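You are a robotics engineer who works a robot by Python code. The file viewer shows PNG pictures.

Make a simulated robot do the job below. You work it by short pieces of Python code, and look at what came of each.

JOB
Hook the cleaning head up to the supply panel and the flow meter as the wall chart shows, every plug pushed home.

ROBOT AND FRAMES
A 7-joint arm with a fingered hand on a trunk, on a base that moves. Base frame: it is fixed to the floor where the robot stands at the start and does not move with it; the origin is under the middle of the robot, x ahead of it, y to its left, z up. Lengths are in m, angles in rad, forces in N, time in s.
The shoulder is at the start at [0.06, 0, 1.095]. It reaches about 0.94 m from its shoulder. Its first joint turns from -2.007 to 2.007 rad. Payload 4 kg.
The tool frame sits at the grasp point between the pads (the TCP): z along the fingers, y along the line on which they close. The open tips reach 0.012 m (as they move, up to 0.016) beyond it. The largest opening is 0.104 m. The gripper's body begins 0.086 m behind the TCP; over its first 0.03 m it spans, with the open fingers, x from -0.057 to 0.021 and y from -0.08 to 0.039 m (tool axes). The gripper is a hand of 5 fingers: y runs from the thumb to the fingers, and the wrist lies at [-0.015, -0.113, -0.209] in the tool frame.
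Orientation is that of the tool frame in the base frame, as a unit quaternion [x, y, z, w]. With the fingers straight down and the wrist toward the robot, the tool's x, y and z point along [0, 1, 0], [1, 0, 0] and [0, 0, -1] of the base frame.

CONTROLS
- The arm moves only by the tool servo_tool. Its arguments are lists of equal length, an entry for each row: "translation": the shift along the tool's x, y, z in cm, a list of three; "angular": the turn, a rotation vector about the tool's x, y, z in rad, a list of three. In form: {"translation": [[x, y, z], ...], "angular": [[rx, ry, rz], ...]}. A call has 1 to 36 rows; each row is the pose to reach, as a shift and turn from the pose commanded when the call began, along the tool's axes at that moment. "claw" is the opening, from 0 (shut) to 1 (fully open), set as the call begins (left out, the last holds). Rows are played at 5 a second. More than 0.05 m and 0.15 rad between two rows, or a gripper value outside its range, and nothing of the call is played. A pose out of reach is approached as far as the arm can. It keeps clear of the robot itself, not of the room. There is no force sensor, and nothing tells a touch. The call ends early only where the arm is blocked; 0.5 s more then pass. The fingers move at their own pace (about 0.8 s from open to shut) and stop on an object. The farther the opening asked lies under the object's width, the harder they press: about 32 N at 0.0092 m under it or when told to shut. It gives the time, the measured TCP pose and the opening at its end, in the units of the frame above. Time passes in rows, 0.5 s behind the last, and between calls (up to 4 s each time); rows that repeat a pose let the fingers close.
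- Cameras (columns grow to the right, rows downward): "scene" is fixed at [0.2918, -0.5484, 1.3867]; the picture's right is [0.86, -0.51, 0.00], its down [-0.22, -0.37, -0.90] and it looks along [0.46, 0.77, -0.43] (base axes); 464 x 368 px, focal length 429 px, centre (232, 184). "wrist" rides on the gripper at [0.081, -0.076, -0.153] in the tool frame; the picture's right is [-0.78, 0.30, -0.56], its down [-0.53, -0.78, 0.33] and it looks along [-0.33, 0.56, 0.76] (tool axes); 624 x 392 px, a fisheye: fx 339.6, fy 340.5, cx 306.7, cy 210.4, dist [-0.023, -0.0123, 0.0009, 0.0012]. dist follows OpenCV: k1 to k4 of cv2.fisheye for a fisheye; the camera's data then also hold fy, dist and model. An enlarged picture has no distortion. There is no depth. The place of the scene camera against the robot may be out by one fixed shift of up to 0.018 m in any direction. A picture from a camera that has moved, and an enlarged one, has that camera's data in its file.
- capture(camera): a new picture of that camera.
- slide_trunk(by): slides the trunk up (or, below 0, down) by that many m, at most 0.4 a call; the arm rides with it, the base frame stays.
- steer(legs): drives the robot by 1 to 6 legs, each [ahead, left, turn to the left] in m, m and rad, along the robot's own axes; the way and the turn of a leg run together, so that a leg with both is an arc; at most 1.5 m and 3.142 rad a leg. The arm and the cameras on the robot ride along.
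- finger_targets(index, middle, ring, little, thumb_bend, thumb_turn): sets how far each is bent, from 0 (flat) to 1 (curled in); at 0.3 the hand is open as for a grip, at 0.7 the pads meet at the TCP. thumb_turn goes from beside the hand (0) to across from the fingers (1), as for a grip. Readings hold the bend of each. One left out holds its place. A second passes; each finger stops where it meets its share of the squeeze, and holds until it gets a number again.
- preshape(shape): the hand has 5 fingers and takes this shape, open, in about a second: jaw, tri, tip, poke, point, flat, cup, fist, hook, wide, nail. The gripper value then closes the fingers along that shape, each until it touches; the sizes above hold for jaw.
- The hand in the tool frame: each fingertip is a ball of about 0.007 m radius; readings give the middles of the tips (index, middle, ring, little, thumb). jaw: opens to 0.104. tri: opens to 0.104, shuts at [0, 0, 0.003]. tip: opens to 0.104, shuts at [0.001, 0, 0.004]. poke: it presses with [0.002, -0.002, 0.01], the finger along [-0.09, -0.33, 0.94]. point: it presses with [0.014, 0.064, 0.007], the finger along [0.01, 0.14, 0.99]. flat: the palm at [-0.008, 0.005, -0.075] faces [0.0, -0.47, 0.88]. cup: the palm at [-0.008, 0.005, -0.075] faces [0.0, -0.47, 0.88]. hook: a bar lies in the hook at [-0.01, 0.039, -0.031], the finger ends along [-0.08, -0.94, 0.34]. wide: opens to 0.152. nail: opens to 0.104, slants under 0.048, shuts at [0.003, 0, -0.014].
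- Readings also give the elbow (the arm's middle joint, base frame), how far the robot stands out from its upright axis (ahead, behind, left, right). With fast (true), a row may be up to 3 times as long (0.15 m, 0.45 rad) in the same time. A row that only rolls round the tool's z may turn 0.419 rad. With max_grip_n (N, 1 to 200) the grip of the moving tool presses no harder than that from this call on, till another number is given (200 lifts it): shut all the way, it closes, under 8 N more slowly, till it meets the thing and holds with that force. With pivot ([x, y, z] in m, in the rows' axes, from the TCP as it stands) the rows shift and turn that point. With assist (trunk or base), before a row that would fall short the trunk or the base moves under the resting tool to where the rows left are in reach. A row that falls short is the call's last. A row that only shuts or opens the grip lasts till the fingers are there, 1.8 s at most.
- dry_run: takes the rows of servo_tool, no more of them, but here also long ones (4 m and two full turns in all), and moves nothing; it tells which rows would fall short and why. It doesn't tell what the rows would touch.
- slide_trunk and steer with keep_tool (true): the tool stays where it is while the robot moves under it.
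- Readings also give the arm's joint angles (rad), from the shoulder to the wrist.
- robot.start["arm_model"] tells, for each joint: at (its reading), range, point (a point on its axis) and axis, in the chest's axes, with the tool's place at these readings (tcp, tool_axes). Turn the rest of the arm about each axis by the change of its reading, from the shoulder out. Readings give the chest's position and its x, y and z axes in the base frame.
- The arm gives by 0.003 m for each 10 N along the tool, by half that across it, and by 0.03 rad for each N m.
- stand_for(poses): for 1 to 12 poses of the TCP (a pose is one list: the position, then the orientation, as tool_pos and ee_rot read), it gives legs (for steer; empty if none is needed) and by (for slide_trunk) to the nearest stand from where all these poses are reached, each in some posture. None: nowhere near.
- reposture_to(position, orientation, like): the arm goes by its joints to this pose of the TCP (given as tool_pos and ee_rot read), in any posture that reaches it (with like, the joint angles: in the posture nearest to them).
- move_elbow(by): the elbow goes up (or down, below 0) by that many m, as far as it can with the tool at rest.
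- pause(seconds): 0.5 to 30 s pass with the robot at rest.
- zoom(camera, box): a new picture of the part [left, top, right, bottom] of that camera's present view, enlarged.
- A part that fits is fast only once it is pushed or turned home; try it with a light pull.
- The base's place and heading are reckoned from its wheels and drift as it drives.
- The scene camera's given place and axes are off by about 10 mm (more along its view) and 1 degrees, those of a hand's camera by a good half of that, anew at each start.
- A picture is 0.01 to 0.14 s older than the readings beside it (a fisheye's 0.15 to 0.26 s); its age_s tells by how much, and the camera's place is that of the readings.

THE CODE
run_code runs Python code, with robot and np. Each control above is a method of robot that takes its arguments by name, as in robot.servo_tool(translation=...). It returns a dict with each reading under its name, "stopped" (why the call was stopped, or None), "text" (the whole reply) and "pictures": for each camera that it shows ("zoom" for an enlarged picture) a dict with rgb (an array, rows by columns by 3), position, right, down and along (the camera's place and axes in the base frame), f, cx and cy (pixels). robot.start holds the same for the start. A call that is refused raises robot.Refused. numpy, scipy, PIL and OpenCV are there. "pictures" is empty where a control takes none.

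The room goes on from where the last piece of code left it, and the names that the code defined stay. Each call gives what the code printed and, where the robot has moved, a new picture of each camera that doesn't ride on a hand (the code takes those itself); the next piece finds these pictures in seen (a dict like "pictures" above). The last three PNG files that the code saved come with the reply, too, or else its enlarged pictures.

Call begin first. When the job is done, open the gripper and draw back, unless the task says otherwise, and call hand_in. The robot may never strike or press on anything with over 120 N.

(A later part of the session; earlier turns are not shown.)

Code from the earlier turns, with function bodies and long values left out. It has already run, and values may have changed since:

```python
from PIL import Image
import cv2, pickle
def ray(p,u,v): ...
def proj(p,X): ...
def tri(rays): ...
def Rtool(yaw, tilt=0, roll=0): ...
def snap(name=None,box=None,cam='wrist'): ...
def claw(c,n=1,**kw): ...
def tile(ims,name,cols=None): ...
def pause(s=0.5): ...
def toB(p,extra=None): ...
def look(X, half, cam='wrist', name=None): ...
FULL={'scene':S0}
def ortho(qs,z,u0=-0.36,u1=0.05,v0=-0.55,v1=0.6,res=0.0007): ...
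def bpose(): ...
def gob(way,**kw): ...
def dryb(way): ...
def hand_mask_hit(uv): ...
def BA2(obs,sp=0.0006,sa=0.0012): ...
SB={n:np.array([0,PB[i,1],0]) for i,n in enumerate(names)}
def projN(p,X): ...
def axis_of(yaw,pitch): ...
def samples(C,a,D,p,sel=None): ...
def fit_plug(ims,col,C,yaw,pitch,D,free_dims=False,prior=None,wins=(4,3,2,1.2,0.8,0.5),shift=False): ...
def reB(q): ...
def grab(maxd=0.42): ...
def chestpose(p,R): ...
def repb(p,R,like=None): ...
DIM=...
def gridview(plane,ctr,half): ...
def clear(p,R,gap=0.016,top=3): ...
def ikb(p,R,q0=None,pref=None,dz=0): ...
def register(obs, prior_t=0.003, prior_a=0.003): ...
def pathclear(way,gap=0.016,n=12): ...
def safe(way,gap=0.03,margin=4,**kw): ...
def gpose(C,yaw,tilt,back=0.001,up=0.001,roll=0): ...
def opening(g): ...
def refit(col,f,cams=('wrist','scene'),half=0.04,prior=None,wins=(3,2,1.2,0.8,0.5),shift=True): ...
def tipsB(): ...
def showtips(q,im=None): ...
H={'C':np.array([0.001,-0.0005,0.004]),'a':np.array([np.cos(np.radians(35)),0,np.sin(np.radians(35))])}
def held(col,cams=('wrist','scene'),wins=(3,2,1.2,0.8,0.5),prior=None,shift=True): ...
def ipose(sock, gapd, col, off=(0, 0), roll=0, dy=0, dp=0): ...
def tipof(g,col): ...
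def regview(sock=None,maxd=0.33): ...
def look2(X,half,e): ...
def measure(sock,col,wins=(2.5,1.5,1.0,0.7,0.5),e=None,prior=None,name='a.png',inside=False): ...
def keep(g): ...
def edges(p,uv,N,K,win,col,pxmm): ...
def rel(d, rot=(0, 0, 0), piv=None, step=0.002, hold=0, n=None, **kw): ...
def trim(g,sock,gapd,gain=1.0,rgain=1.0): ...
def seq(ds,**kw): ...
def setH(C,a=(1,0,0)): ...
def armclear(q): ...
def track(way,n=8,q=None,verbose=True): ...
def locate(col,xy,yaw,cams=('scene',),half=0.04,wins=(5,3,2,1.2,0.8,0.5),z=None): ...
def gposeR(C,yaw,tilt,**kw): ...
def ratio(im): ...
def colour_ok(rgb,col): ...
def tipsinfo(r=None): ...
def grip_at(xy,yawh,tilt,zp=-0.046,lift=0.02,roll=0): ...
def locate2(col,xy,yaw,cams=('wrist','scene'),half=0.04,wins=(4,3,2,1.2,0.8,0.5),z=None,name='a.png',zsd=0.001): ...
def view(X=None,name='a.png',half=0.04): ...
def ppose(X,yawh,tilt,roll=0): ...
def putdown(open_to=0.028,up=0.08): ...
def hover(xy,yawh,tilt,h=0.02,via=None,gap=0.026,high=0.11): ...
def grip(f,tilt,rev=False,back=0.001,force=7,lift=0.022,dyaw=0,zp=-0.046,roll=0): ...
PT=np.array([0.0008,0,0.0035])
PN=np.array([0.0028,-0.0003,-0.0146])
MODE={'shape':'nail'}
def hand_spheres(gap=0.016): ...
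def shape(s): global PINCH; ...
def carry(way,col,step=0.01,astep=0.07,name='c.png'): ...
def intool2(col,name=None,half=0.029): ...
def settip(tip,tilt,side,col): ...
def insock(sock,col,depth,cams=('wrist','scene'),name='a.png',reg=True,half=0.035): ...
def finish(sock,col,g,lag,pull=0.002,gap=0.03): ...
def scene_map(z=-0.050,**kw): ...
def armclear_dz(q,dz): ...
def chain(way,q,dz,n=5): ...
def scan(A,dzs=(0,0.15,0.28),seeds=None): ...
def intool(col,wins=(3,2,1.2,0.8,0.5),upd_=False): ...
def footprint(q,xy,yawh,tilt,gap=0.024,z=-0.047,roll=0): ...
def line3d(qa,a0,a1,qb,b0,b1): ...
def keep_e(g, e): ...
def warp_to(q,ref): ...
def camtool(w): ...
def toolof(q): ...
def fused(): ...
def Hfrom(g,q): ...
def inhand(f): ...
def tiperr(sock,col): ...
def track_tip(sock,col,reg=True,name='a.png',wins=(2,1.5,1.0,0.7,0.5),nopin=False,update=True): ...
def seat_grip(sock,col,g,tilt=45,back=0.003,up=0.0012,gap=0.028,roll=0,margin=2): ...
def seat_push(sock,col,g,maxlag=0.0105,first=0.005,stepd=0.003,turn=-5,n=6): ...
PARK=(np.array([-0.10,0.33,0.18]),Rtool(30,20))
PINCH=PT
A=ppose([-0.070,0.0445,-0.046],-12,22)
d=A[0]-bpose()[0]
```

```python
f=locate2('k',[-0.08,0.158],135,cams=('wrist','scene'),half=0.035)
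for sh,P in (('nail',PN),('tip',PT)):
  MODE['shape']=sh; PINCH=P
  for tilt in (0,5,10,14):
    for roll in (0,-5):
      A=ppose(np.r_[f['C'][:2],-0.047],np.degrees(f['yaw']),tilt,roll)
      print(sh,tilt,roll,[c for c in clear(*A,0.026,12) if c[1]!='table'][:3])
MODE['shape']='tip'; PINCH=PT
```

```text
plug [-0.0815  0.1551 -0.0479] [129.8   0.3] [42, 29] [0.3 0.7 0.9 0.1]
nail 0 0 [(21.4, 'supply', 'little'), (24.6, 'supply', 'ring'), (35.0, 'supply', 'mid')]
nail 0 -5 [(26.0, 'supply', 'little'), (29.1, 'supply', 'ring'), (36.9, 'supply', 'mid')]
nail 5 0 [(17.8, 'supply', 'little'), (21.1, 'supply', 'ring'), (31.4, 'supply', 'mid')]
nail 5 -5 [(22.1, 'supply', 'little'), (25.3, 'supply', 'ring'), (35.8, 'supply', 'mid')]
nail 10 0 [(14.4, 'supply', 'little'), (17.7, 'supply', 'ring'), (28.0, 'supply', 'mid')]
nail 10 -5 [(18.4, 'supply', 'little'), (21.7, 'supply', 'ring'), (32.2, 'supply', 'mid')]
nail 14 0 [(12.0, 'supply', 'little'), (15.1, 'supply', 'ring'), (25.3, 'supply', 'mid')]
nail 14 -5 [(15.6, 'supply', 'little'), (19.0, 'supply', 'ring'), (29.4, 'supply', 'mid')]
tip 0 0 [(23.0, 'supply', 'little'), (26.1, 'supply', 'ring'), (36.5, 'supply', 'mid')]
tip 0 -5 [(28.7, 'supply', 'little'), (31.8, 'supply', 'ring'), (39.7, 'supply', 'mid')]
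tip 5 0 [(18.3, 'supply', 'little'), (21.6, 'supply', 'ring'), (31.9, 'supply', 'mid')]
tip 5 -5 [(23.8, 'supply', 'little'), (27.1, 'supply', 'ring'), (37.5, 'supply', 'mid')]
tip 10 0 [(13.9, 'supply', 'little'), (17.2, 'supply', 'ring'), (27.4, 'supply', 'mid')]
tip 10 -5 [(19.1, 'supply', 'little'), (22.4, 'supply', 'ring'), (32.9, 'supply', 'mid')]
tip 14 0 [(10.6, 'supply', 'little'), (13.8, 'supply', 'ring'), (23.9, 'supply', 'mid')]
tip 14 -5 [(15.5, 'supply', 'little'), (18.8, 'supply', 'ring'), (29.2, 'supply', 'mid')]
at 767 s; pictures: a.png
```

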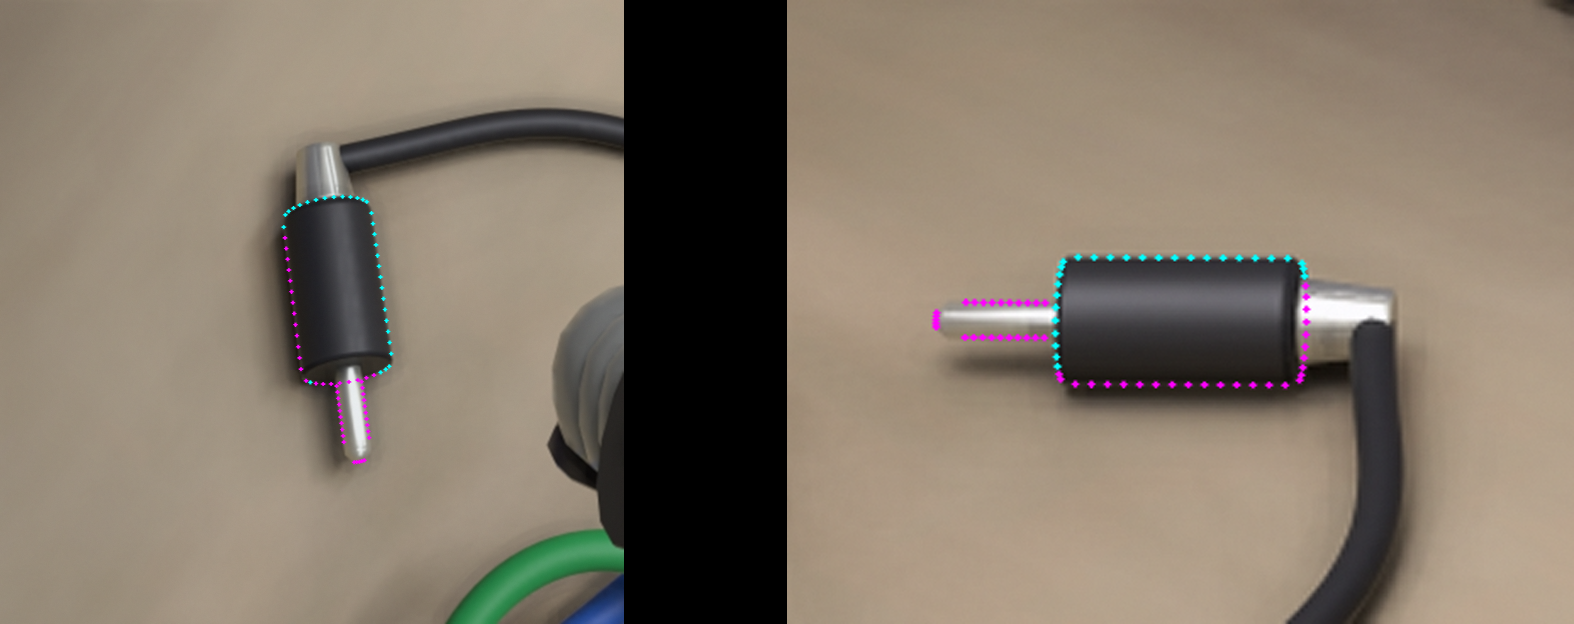

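```python
shape('nail'); claw(opening(0.026),4,max_grip_n=200)
xy=f['C'][:2]; yk=np.degrees(f['yaw'])
via=[ppose([-0.14,0.17,0.12],60,16),ppose([-0.13,0.16,0.10],100,16)]
A=ppose(np.r_[xy,-0.046],yk,15)
way=via+[(A[0]+[-0.02,0,0.11],A[1]),(A[0]+[0,0,0.02],A[1])]
print(pathclear(way,0.026),dryb(way)); track(way)
safe(way,step=0.025,gap=0.026); pause(0.6)
f=locate2('k',xy,yk,cams=('wrist',),name=None)
q=look(f['C'],0.07)
tile([f['ov'][0],footprint(q,f['C'][:2],np.degrees(f['yaw']),15,0.026)],'a.png')
```

```text
(11.4, 'supply', 'little') every row is in reach
[-1.57  0.72 -2.05  1.75  0.87  1.07  0.08] 0.0 (223, 'table', 'upper')
[-1.33  0.25 -1.62  1.7   0.85  1.04 -0.6 ] 0.0001 (212, 'fm', 'fore')
[-0.65  0.48 -1.13  1.5   1.13  1.44 -1.2 ] 0.0 (122, 'fm', 'fore')
[-0.57  0.62 -1.03  1.58  1.27  1.34 -1.37] 0.0 (61, 'tube', 'fore')
at [-0.0806  0.1556 -0.0395] err [ 1.4 -0.5  1.3] [ 0.29  0.32 -0.27] gap 0.0258 q [-0.55, 0.6, -1.002, 1.585, 1.243, 1.326, -1.353]
plug [-0.0831  0.1552 -0.0476] [129.5  -0.1] [36] [ 0. -0.]
at 776 s; pictures: scene, a.png
```

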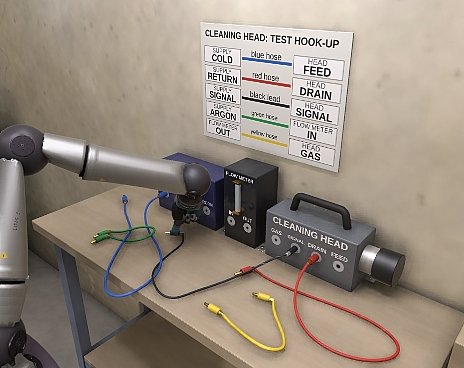

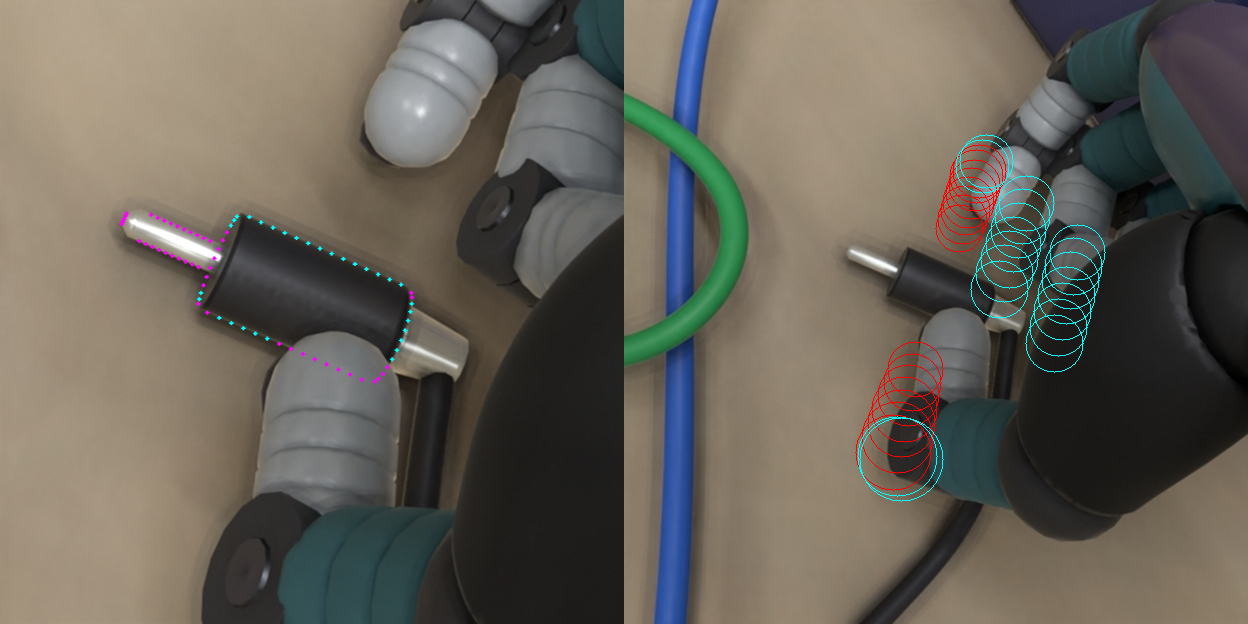

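```python
grip(f,15,force=8,zp=-0.047,lift=0.02)
g=intool('k'); 
view()
```

```text
at [-0.0832  0.1559 -0.0524] err [-0.3  0.5  1.4] [-0.12  0.02  0.51] gap 0.0258 q [-0.55, 0.609, -0.986, 1.613, 1.253, 1.3, -1.393]
moved [-0.   0.9 -8.4] asked [ 0.2 -0.3 -9.6] rot [-0.   0.  -0.2] gap 0.0262 [  2.3  19.4 -14.5   2.6 -21.4 -15.3]
closed gap 0.0085 tips [  4.4  11.  -12.7   3.4 -14.4 -15.2] [-0.0831  0.1563 -0.0612]
moved [-0.5 -1.  18.5] asked [ 0.  0. 20.] rot [-0.2  0.1  0.1] gap 0.0085 [  2.6  11.3 -13.3   3.4 -14.4 -15.2]
lifted gap 0.0085 tips [  2.6  11.3 -13.3   3.4 -14.4 -15.2]
  intool [ 1.4  0.5 -9.8] tilt 9.6 side -4.2 [40] gap 0.0085 tips [  2.6  11.3 -13.3   3.4 -14.4 -15.2]
at 782 s; pictures: scene, a.png
```

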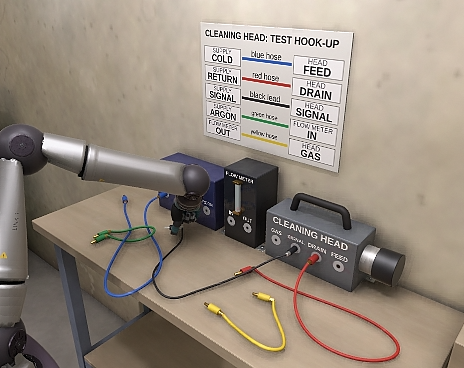

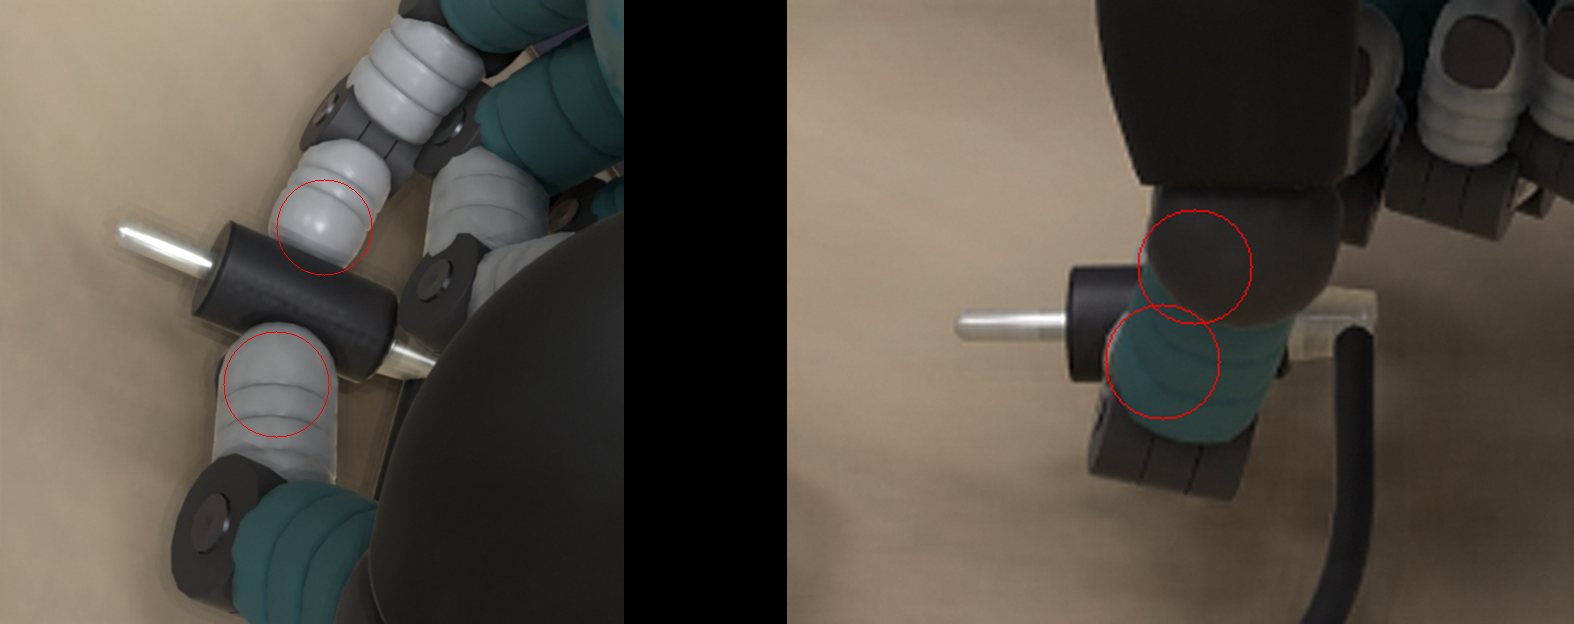

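```python
claw(0,3,max_grip_n=13); pause(0.5)
g=measure('ssig','k',e=np.zeros(6),name='b.png') if FULL.update(wrist=snap()) is None else None
keep(g)
way=[ppose([-0.095,0.15,-0.015],110,15),ppose([-0.095,0.15,-0.005],65,15),ppose([-0.085,0.16,0.0],20,15),ppose([-0.075,0.17,0.0],-18,15)]
print(pathclear(way,0.016),dryb(way)); track(way)
ok=carry(way,'k',step=0.01,astep=0.07)
```

```text
tip-socket mm [-101.57    4.2   -26.51] yaw,pitch [132.6   7.9] [50, 24] sd [0.08 0.06 0.13] [0.3 0.4] | in hand [  2.    0.  -11.6] 7.0 -2.5
(15.1, 'supply', 'little') every row is in reach
[-0.77  0.47 -1.14  1.77  1.2   1.05 -1.11] 0.0 (117, 'tube', 'fore')
[-1.32  0.67 -1.64  1.91  1.09  0.74 -0.21] 0.0 (177, 'table', 'fore')
[-1.29  1.19 -1.85  1.7   0.88  1.14  0.84] 0.0 (150, 'table', 'fore')
[-1.08  1.34 -1.89  1.32  0.77  1.65  1.52] 0.0 (81, 'supply', 'fore')
  intool [  1.4   0.2 -10.3] tilt 10.6 side -5.9 [38] gap 0.0090 tips [  2.6  10.7 -13.8   2.2 -14.3 -15.3]
  intool [  1.5   0.1 -10.4] tilt 13.4 side -4.7 [35] gap 0.0090 tips [  2.6  10.7 -13.8   2.2 -14.3 -15.3]
  intool [  1.4  -0.1 -11. ] tilt 13.6 side -6.1 [28] gap 0.0090 tips [  2.6  10.7 -13.8   2.1 -12.6 -15.3]
  intool [  1.5  -0.3 -11.3] tilt 13.0 side -6.9 [34] gap 0.0090 tips [  2.6  10.7 -13.8   2.1 -12.6 -15.3]
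q [-1.087, 1.326, -1.871, 1.335, 0.747, 1.628, 1.52]
at 795 s; pictures: scene, b.png, c.png
```

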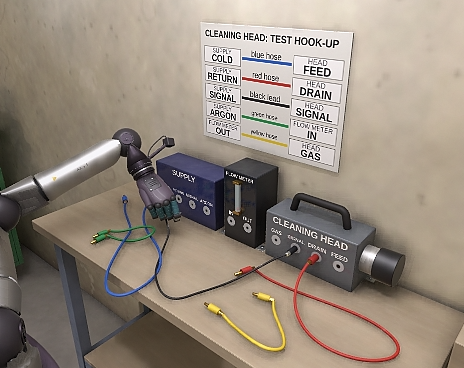

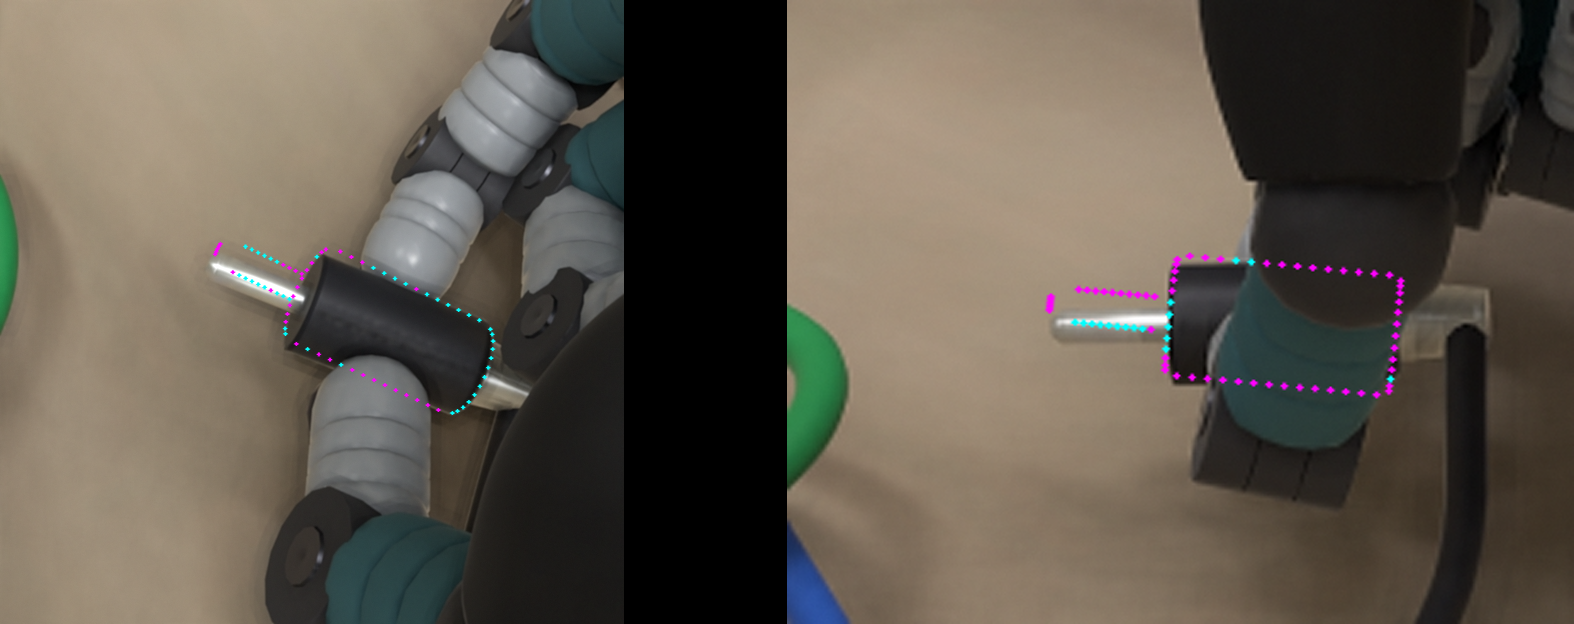

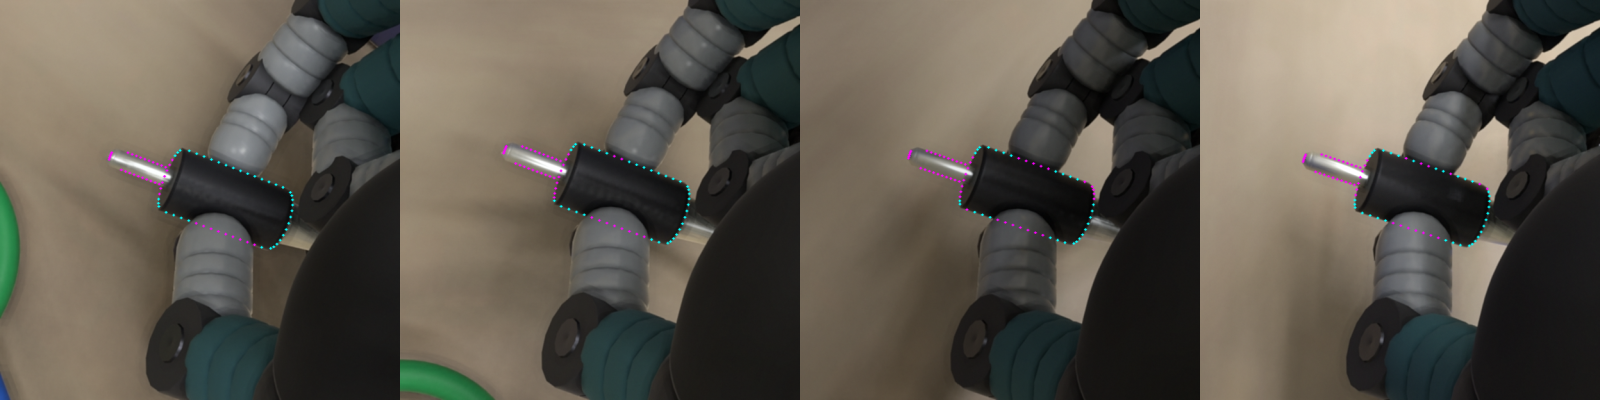

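```python
e=regview(); p,R=bpose(); a=R@H['a']; C=p+R@H['C']
qa=look2(C+0.012*a,0.025,e); qb=look(C+0.012*a,0.035,'scene')
tile([qa['rgb'],cv2.resize(qb['rgb'],(787,624),interpolation=cv2.INTER_CUBIC)],'a.png')
```

```text
reg ['ret', 'ssig', 'argon', 'in'] [ 0.22  0.12  0.34 -0.61 -0.38 -1.4 ] 0.05
at 795 s; pictures: a.png
```

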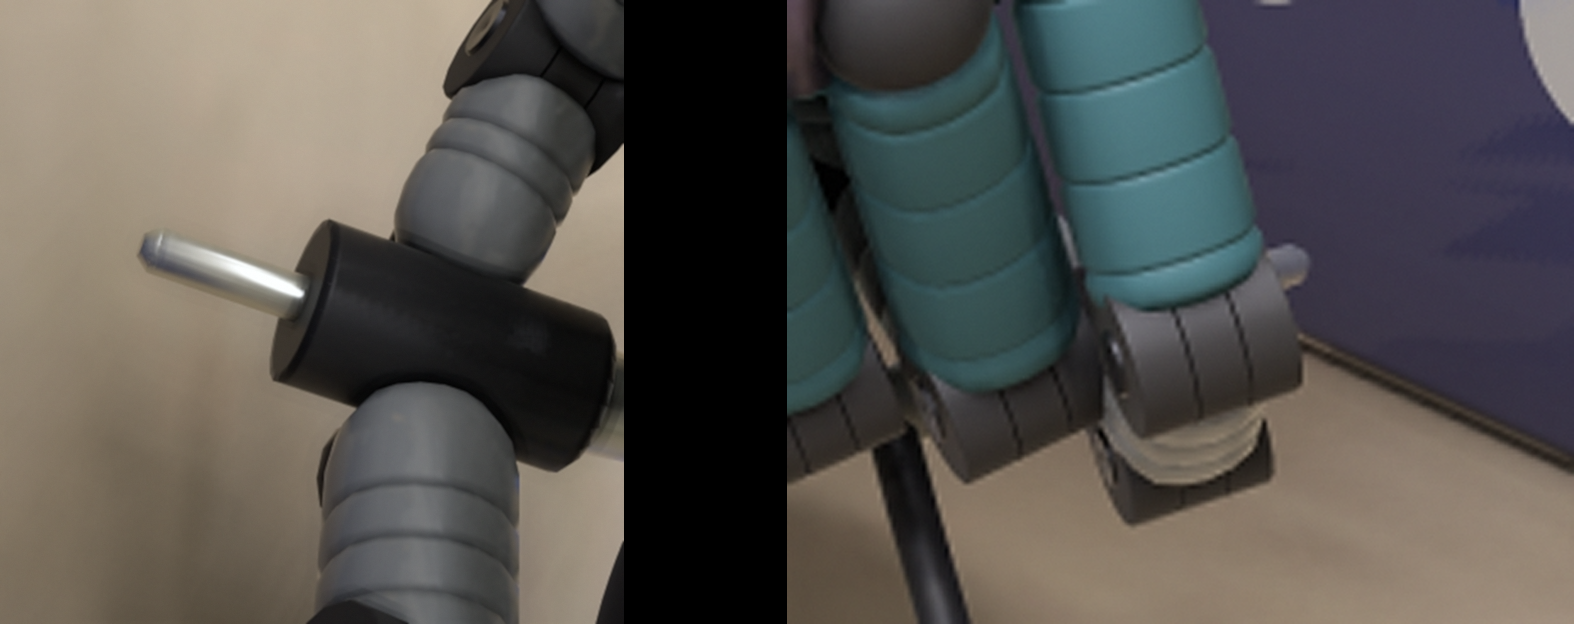

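```python
sx=464/787
X,err=tri([ray(qa,142.5,247.5),ray(qb,(1300-787)*sx,260.5*sx)])
p,R=toolof(toB(FULL['wrist'],e))
print('tip-socket',(X-SB['ssig'])*1000,err,'in hand',R.T@(X-p)*1000)
print('model tip in hand',(H['C']+H['a']*(DIM['k'][1]/2+DIM['k'][3]))*1000,DIM['k'])
qa['nopin']=True
g=fit_plug([qa],'k',C,np.arctan2(a[1],a[0]),np.arcsin(a[2]),DIM['k'],prior=[0.002]*3+[0.1,0.1],wins=(2,1.2,0.8,0.5,0.35))
print(R.T@(g['C']-p)*1000,R.T@(tipof(g,'k')-p)*1000,np.degrees([g['yaw'],g['pitch']]),g['n'],g['sd'][:5])
Image.fromarray(g['ov'][0]).save('a.png')
```

```text
tip-socket [-49.2008  -6.3739  -2.3181] [np.float64(0.0002231877782140074), np.float64(0.00022318777821401264)] in hand [27.4676 -4.0003 -5.9644]
model tip in hand [27.3433 -3.4792 -5.3127] [0.0069, 0.026, 0.0019, 0.0137]
[  1.7117  -0.3252 -11.4041] [27.5561 -3.4729 -5.4839] [-11.0898   2.2633] [33] [0.0002 0.0002 0.0004 0.0136 0.0279]
at 795 s; pictures: a.png
```

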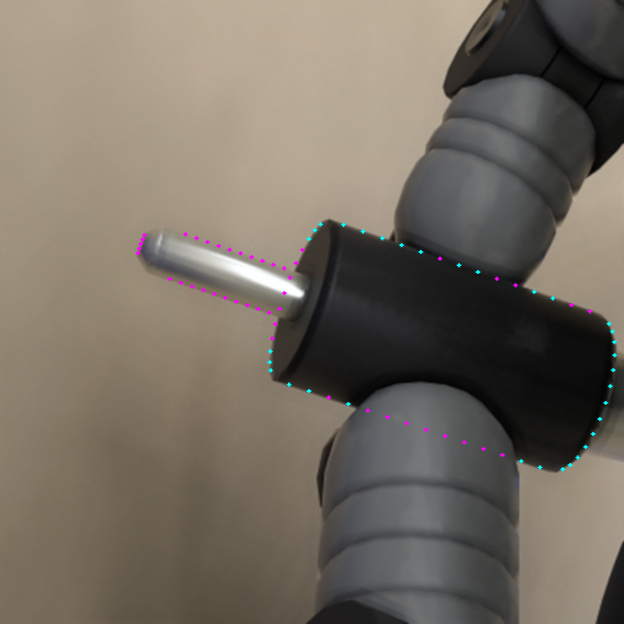

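```python
settip([27.5,-3.8,-5.8],12.7,-7.3,'k')
for gd in (0.025,0.002,-0.009): print(gd,clear(*ipose('ssig',gd,'k'),0.016,4))
safe(ipose('ssig',0.025,'k'),step=0.006,astep=0.05,gap=0.016); pause(0.6)
t=track_tip('ssig','k',nopin=True,update=False); tiperr('ssig','k')
```

```text
0.025 [(40.2, 'supply', 'thumb'), (46.4, 'supply', 'index'), (46.8, 'supply', 'cam'), (49.7, 'table', 'index')]
0.002 [(17.2, 'supply', 'thumb'), (23.4, 'supply', 'index'), (37.1, 'supply', 'mid'), (38.6, 'supply', 'wrist')]
-0.009 [(6.2, 'supply', 'thumb'), (12.4, 'supply', 'index'), (26.1, 'supply', 'mid'), (28.6, 'supply', 'wrist')]
at [-0.0507  0.1697 -0.0118] err [ 0.1  0.1 -0.1] [-0.02  0.02 -0.09] gap 0.009 q [-1.063, 1.297, -1.843, 1.306, 0.775, 1.548, 1.365]
no socket seen
tip-socket [-24.7  -3.3  -0.2] shift in hand [0.6 2.4 0. ] yaw,pitch [-4.1  0.2] [31] gap 0.0090 tips [  4.4  11.  -14.2   2.3 -12.7 -16. ]
  tip by readings [-24.9  -0.5  -0.2] yaw,pitch [-0.1  0.1]
at 797 s; pictures: scene, a.png
```

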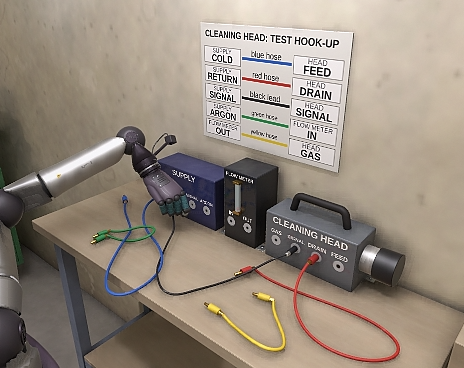

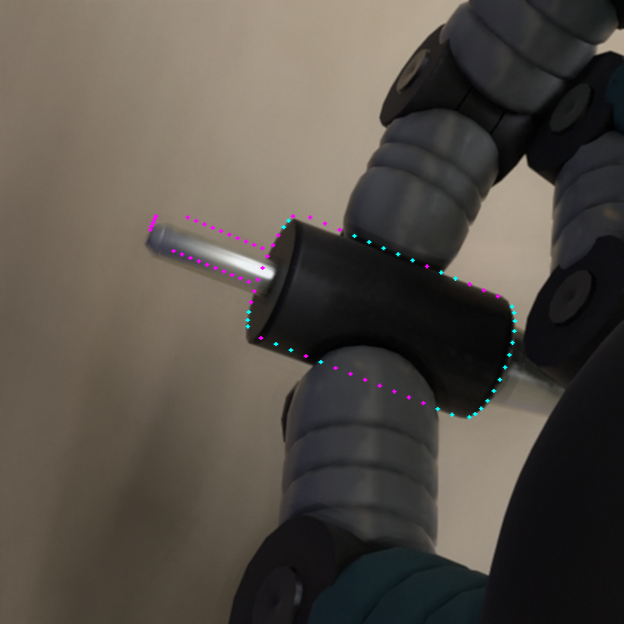

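```python
def overlay(col,half=0.025,name='a.png'):
    FULL['wrist']=snap(); p,R=bpose(); q=look(p+R@(H['C']+0.012*H['a']),half); p,R=toolof(q)
    C=p+R@H['C']; a=R@H['a']; uv,_,_,_=samples(C,a,np.array(DIM[col]),q); im=q['rgb'].copy()
    for u in uv: cv2.circle(im,(int(u[0]*8-4),int(u[1]*8-4)),10,(0,255,255),-1,cv2.LINE_AA,3)
    t=proj(q,C+a*(DIM[col][1]/2+DIM[col][3])); print('tip px',t,'px/mm',q['f']/((C-q['position'])@q['along'])/1000)
    if name: Image.fromarray(im).save(name)
    return q
q=overlay('k')
```

```text
tip px [155.8881 235.7906] px/mm 11.787357821000903
at 797 s; pictures: a.png
```

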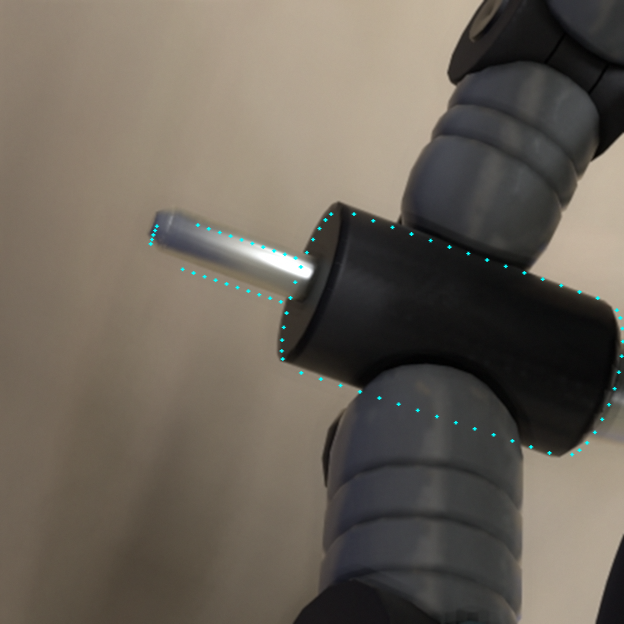

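```python
settip([27.6,-3.1,-5.8],12.7,-6.0,'k')
safe(ipose('ssig',0.004,'k'),step=0.004,astep=0.05,gap=0.016); pause(0.6)
t=tiperr('ssig','k')
q=overlay('k',name=None)
qb=look(SB['ssig'],0.035,'scene')
p,R=toolof(q); C=p+R@H['C']; uv,_,_,_=samples(C,R@H['a'],np.array(DIM['k']),q); im=q['rgb'].copy()
for u in uv: cv2.circle(im,(int(u[0]*8-4),int(u[1]*8-4)),10,(0,255,255),-1,cv2.LINE_AA,3)
tile([im,cv2.resize(qb['rgb'],(787,624),interpolation=cv2.INTER_CUBIC)],'a.png')
```

```text
at [-0.0298  0.1706 -0.0125] err [-0.   0.9 -0.8] [0.43 0.15 0.05] gap 0.009 q [-1.007, 1.285, -1.813, 1.227, 0.785, 1.548, 1.368]
  tip by readings [-4.   0.2 -0.5] yaw,pitch [ 0.1 -0. ]
tip px [153.4653 227.331 ] px/mm 11.888203935433255
at 799 s; pictures: scene, a.png
```

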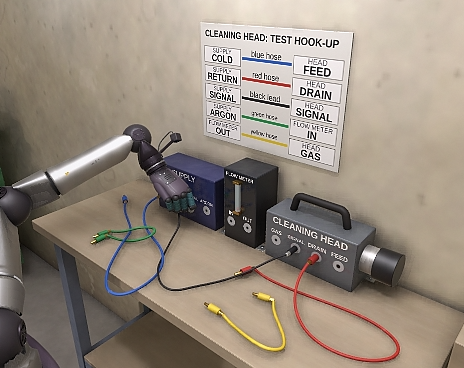

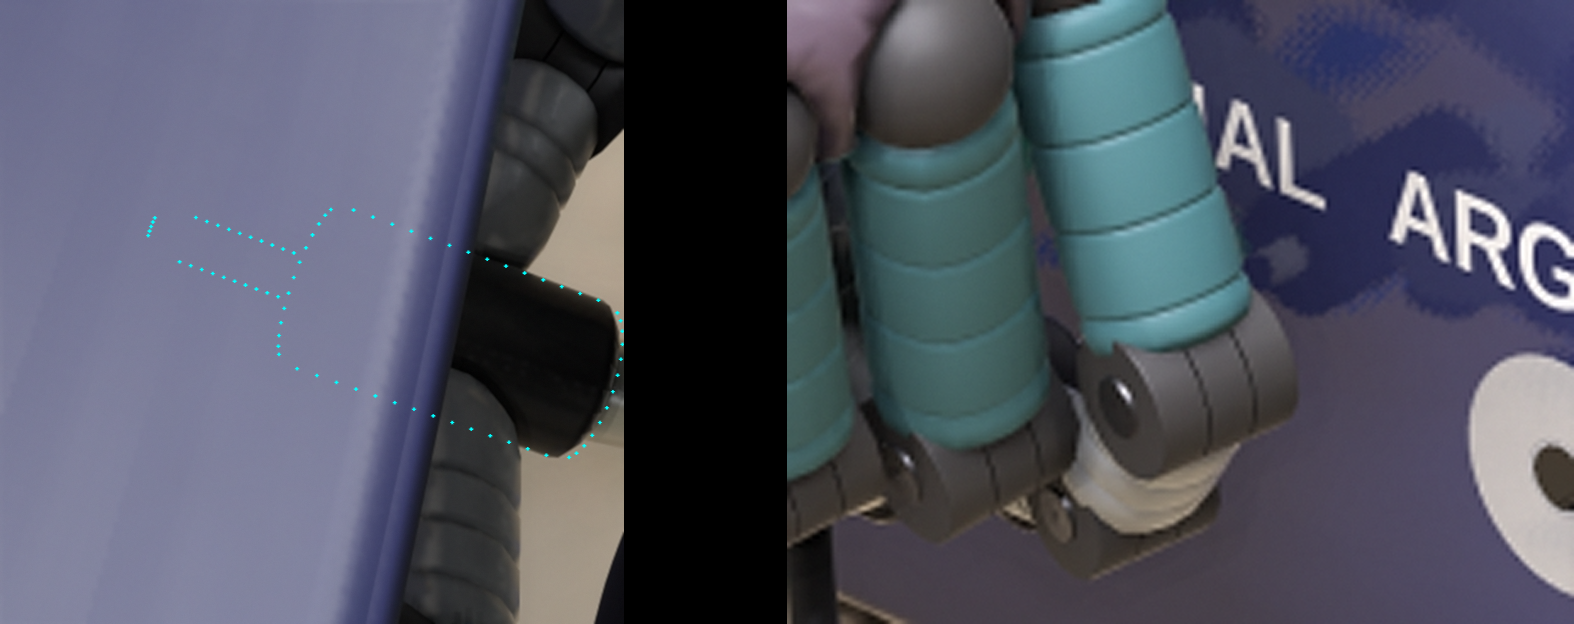

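```python
rel([0.002,-0.0002,0.0004],step=0.001); pause(0.5); t=tiperr('ssig','k')
rel([0.006,0,0],step=0.001); pause(0.5); t=tiperr('ssig','k'); print(tipsinfo())
```

```text
moved [ 0.6 -1.4  0.7] asked [ 2.  -0.2  0.4] rot [0. 0. 0.] gap 0.009 [  4.4  11.  -14.2   2.3 -12.7 -16. ]
  tip by readings [-2.8  0.2 -0.3] yaw,pitch [ 0.2 -0.1]
moved [ 5.2  0.1 -0.2] asked [6. 0. 0.] rot [-0.  -0.1 -0.1] gap 0.0092 [  4.4  11.  -14.2   2.3 -12.7 -16. ]
  tip by readings [ 2.7 -0.   0. ] yaw,pitch [ 0.1 -0.1]
gap 0.0086 tips [  2.4  10.5 -13.9   2.6 -13.1 -15.9]
at 803 s; pictures: scene
```

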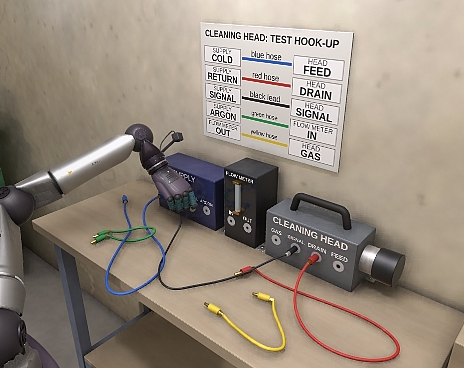

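```python
rel([0.007,0,0],step=0.001); pause(0.5); t=tiperr('ssig','k'); print(tipsinfo())
q=overlay('k',half=0.035)
```

```text
moved [ 7.3 -1.2  0.4] asked [7. 0. 0.] rot [-0.1 -0.1 -0.2] gap 0.0087 [  4.3  11.1 -14.3   1.8 -12.3 -16.2]
  tip by readings [ 9.3 -1.1 -0.1] yaw,pitch [0. 0.]
gap 0.0087 tips [  4.3  11.1 -14.3   1.8 -12.3 -16.2]
tip px [201.8905 263.6848] px/mm 8.277998661705558
at 805 s; pictures: scene, a.png
```

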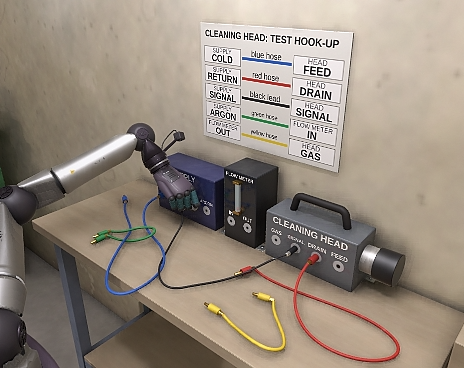

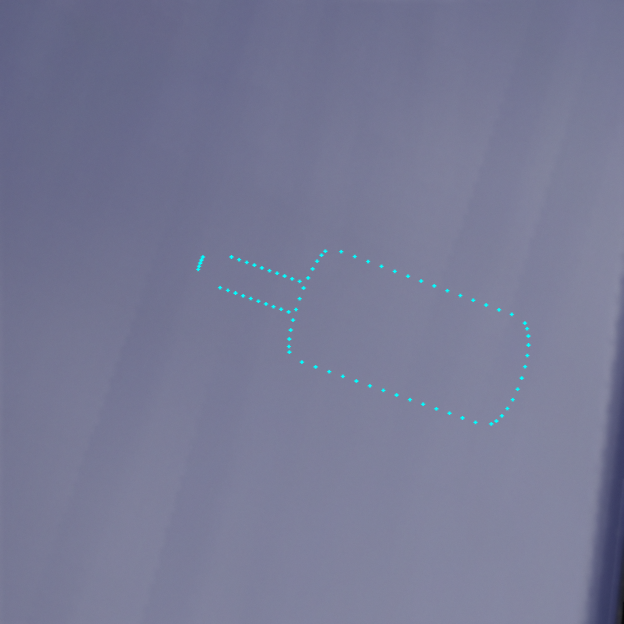

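```python
qb0=look(SB['ssig']+[-0.03,0,0],0.05,'scene')
claw(opening(0.024),4); pause(0.5)
qb1=look(SB['ssig']+[-0.03,0,0],0.05,'scene')
rel([-0.008,0,0.04],step=0.006); pause(0.5)
qb2=look(SB['ssig']+[-0.03,0,0],0.05,'scene')
tile([qb0['rgb'],qb1['rgb'],qb2['rgb']],'a.png',3)
```

```text
moved [-7.  -2.5 40. ] asked [-8.  0. 40.] rot [0. 0. 0.] gap 0.0247 [  1.1  19.3 -13.5   2.9 -19.4 -14.7]
at 809 s; pictures: scene, a.png
```

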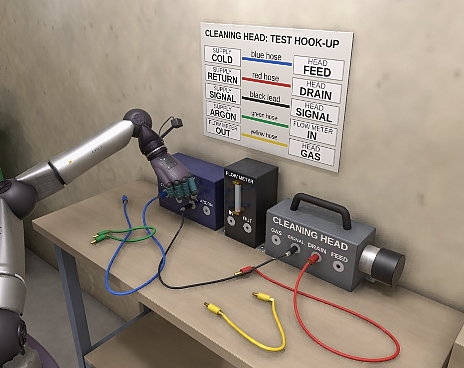

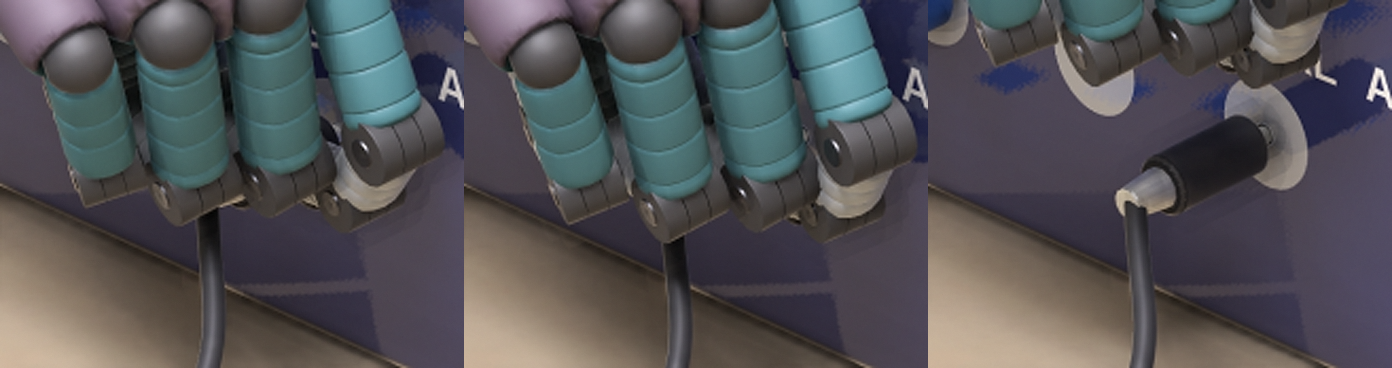

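```python
safe([(np.array([-0.06,0.17,0.07]),Rtool(-3,20)),(np.array([-0.11,0.22,0.11]),Rtool(0,35))],step=0.015,gap=0.026)
shape('tip'); claw(opening(0.028),4,max_grip_n=200)
g=insock('ssig','k',0.009)
```

```text
at [-0.1081  0.2221  0.1102] err [1.9 2.1 0.2] [ 0.07 -0.27  0.01] gap 0.0247 q [-1.414, 1.264, -2.147, 1.541, 0.78, 1.381, 1.372]
reg ['ret', 'argon'] [-0.41  0.33 -0.4   0.27  0.64  0.66] 0.02
ssig depth 8.08 of 13.7 off [-0.   0.1] yaw,pitch [0.4 0. ] [46, 45]
at 815 s; pictures: scene, a.png
```

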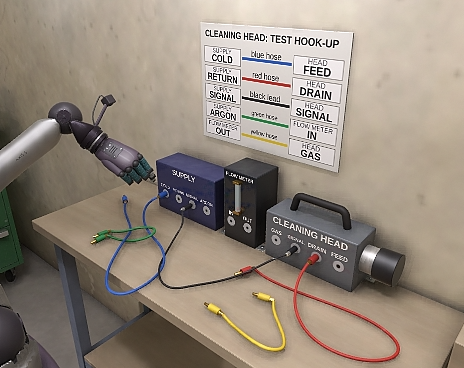

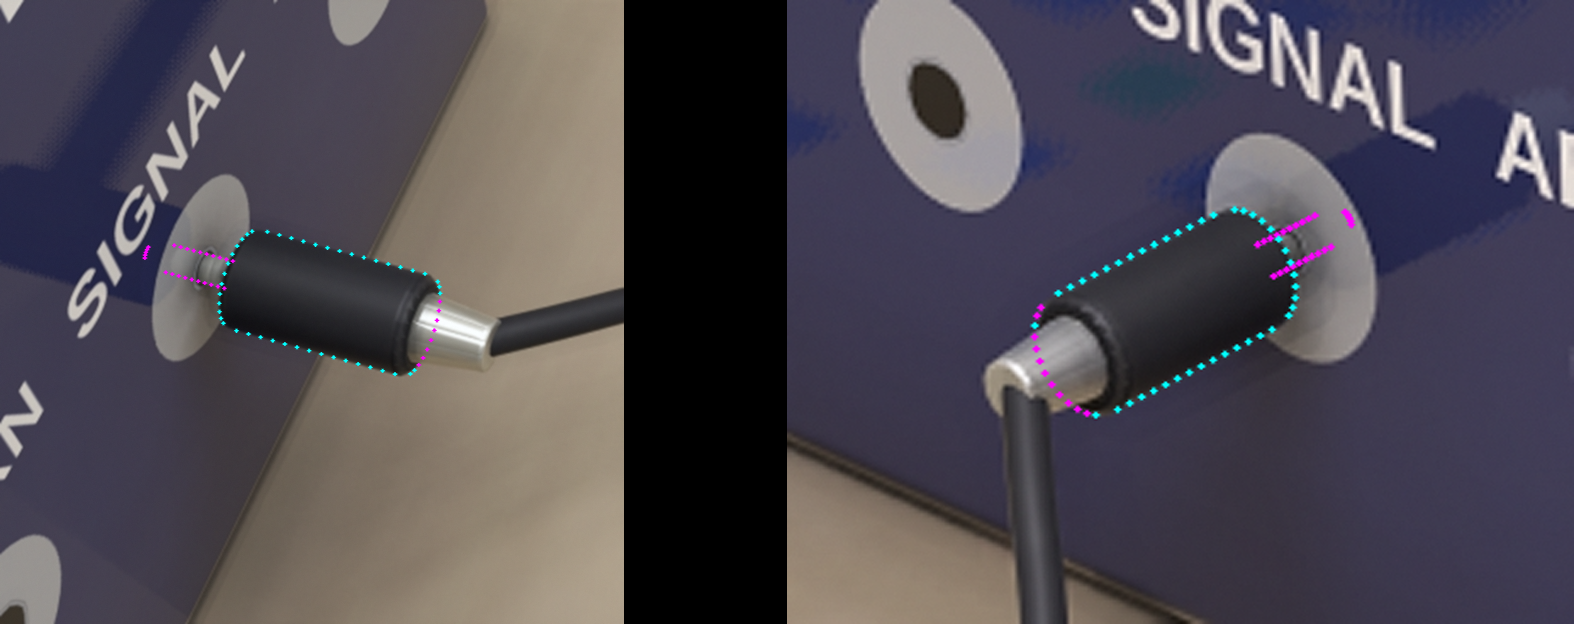

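```python
seat_grip('ssig','k',g)
g,lag=seat_push('ssig','k',g)
```

```text
moved [ 2.4  2.7 -4.6] asked [ 2.7  3.  -6.5] rot [-0.1  0.  -0.1] gap 0.0276 [  0.2  20.9   4.3  -0.1 -23.3   3.6]
pinch-plug [-3.5  0.8  1.8] q [-1.293, 1.424, -1.92, 1.695, 1.021, 0.981, 1.436]
closed gap 0.0049 tips [  1.   11.7   5.4   0.  -10.5   1.7]
moved [1.4 0.3 0.4] asked [5. 0. 0.] rot [-0.   0.2 -0.2] gap 0.005 [ 1.7 11.6  5.4 -1.1 -9.3  1.6]
moved [-0.6  0.5  0. ] asked [0.1 0.4 0. ] rot [ 0.3 -0.2 -5. ] gap 0.005 [ 1.7 11.6  5.4 -2.2 -8.6  2. ]
reg ['ret', 'argon', 'in', 'out'] [-0.74  0.46 -0.66  0.24  0.61  0.88] 0.02
ssig depth 8.14 of 13.7 off [-1.   0.4] yaw,pitch [ 1.5 -0.6] [32]
  lag 3.7
moved [ 1.4 -1.1 -0.4] asked [3. 0. 0.] rot [ 0.1  0.1 -0.1] gap 0.005 [ 1.7 11.6  5.4 -2.2 -8.6  2. ]
reg ['ret', 'argon', 'in', 'out'] [ 0.3  -0.81  0.05 -0.63 -0.25 -0.48] 0.03
ssig depth 8.74 of 13.7 off [-1.1  0.6] yaw,pitch [ 1.7 -1. ] [32]
  lag 6.0
moved [1.3 1.3 0.5] asked [3. 0. 0.] rot [0.  0.1 0. ] gap 0.005 [ 1.7 11.6  5.4 -2.2 -8.6  2. ]
reg ['ret', 'argon', 'in', 'out'] [-0.3  -0.45 -0.66 -0.31  0.36 -0.82] 0.04
ssig depth 10.23 of 13.7 off [-0.9  0.6] yaw,pitch [ 1.4 -0.7] [34]
  lag 7.0
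moved [ 5.7  1.6 -0.7] asked [3. 0. 0.] rot [-0.1 -0.2  0.2] gap 0.0054 [ 0.2 11.4  5.  -2.9 -9.6  1.5]
reg ['ret', 'argon', 'in', 'out'] [-0.44  0.36 -0.47 -0.12  0.28 -0.5 ] 0.04
ssig depth 14.03 of 13.7 off [-0.7  0.5] yaw,pitch [ 1.  -0.8] [33]
  lag 5.5
at 830 s; pictures: scene, a.png
```

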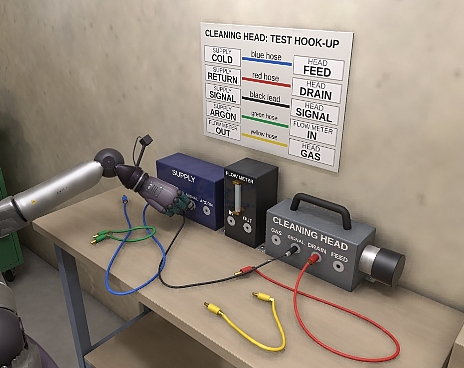

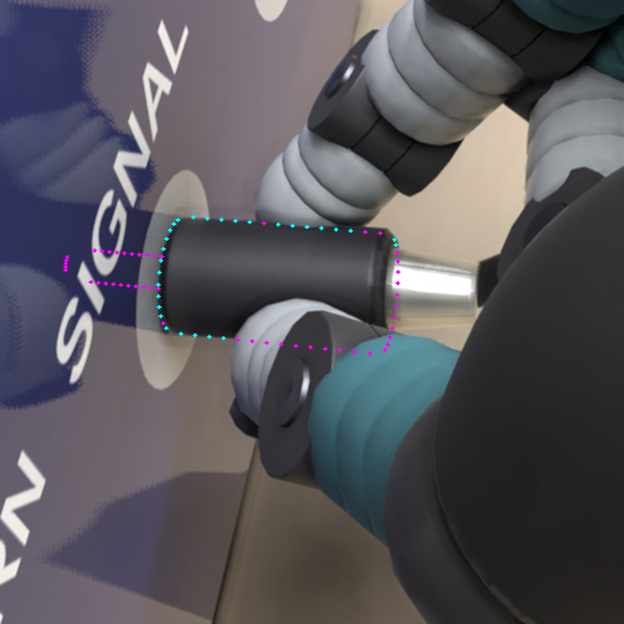

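```python
g=finish('ssig','k',g,lag,gap=0.026)
safe([(np.array([-0.10,0.2,0.11]),Rtool(0,35))],step=0.02,gap=0.026); pause(0.5)
g=insock('ssig','k',0.014,name='b.png')
safe([PARK],step=0.025,gap=0.026); pause(0.5)
Image.fromarray(scene_map(u0=-0.36,u1=0.02,v0=-0.1,v1=0.55,res=0.0005)).save('m.png')
```

```text
moved [-3.  -1.4  0.6] asked [-7.5  0.   0. ] rot [-0.2 -0.1  0.3] gap 0.0054 [ 1.5 11.5  5.3 -1.4 -8.6  1.1]
reg ['ret', 'argon', 'in', 'out'] [ 0.63 -0.73  0.09 -0.46 -0.42 -1.73] 0.04
ssig depth 14.08 of 13.7 off [-0.7  0.4] yaw,pitch [ 1.4 -0.9] [34]
moved [-11.8   0.8  39.5] asked [-12.   0.  40.] rot [0. 0. 0.] gap 0.0281 [ -0.2  21.1   3.5  -0.9 -21.4   3.1]
at [-0.0993  0.1978  0.1102] err [ 0.7 -2.2  0.2] [-0.23  0.15  0.02] gap 0.0281 q [-1.379, 1.241, -2.121, 1.562, 0.782, 1.332, 1.335]
reg ['ret', 'argon', 'in'] [-0.09 -0.52  0.08 -0.44  0.09 -0.96] 0.02
ssig depth 14.10 of 13.7 off [-0.4  0.4] yaw,pitch [ 1.4 -1. ] [47, 45]
at [-0.1025  0.331   0.1816] err [-2.5  1.   1.6] [-0.16 -0.16 -0.12] gap 0.0281 q [-1.389, 0.993, -2.018, 1.127, 0.759, 1.543, 1.045]
at 839 s; pictures: scene, b.png, m.png
```

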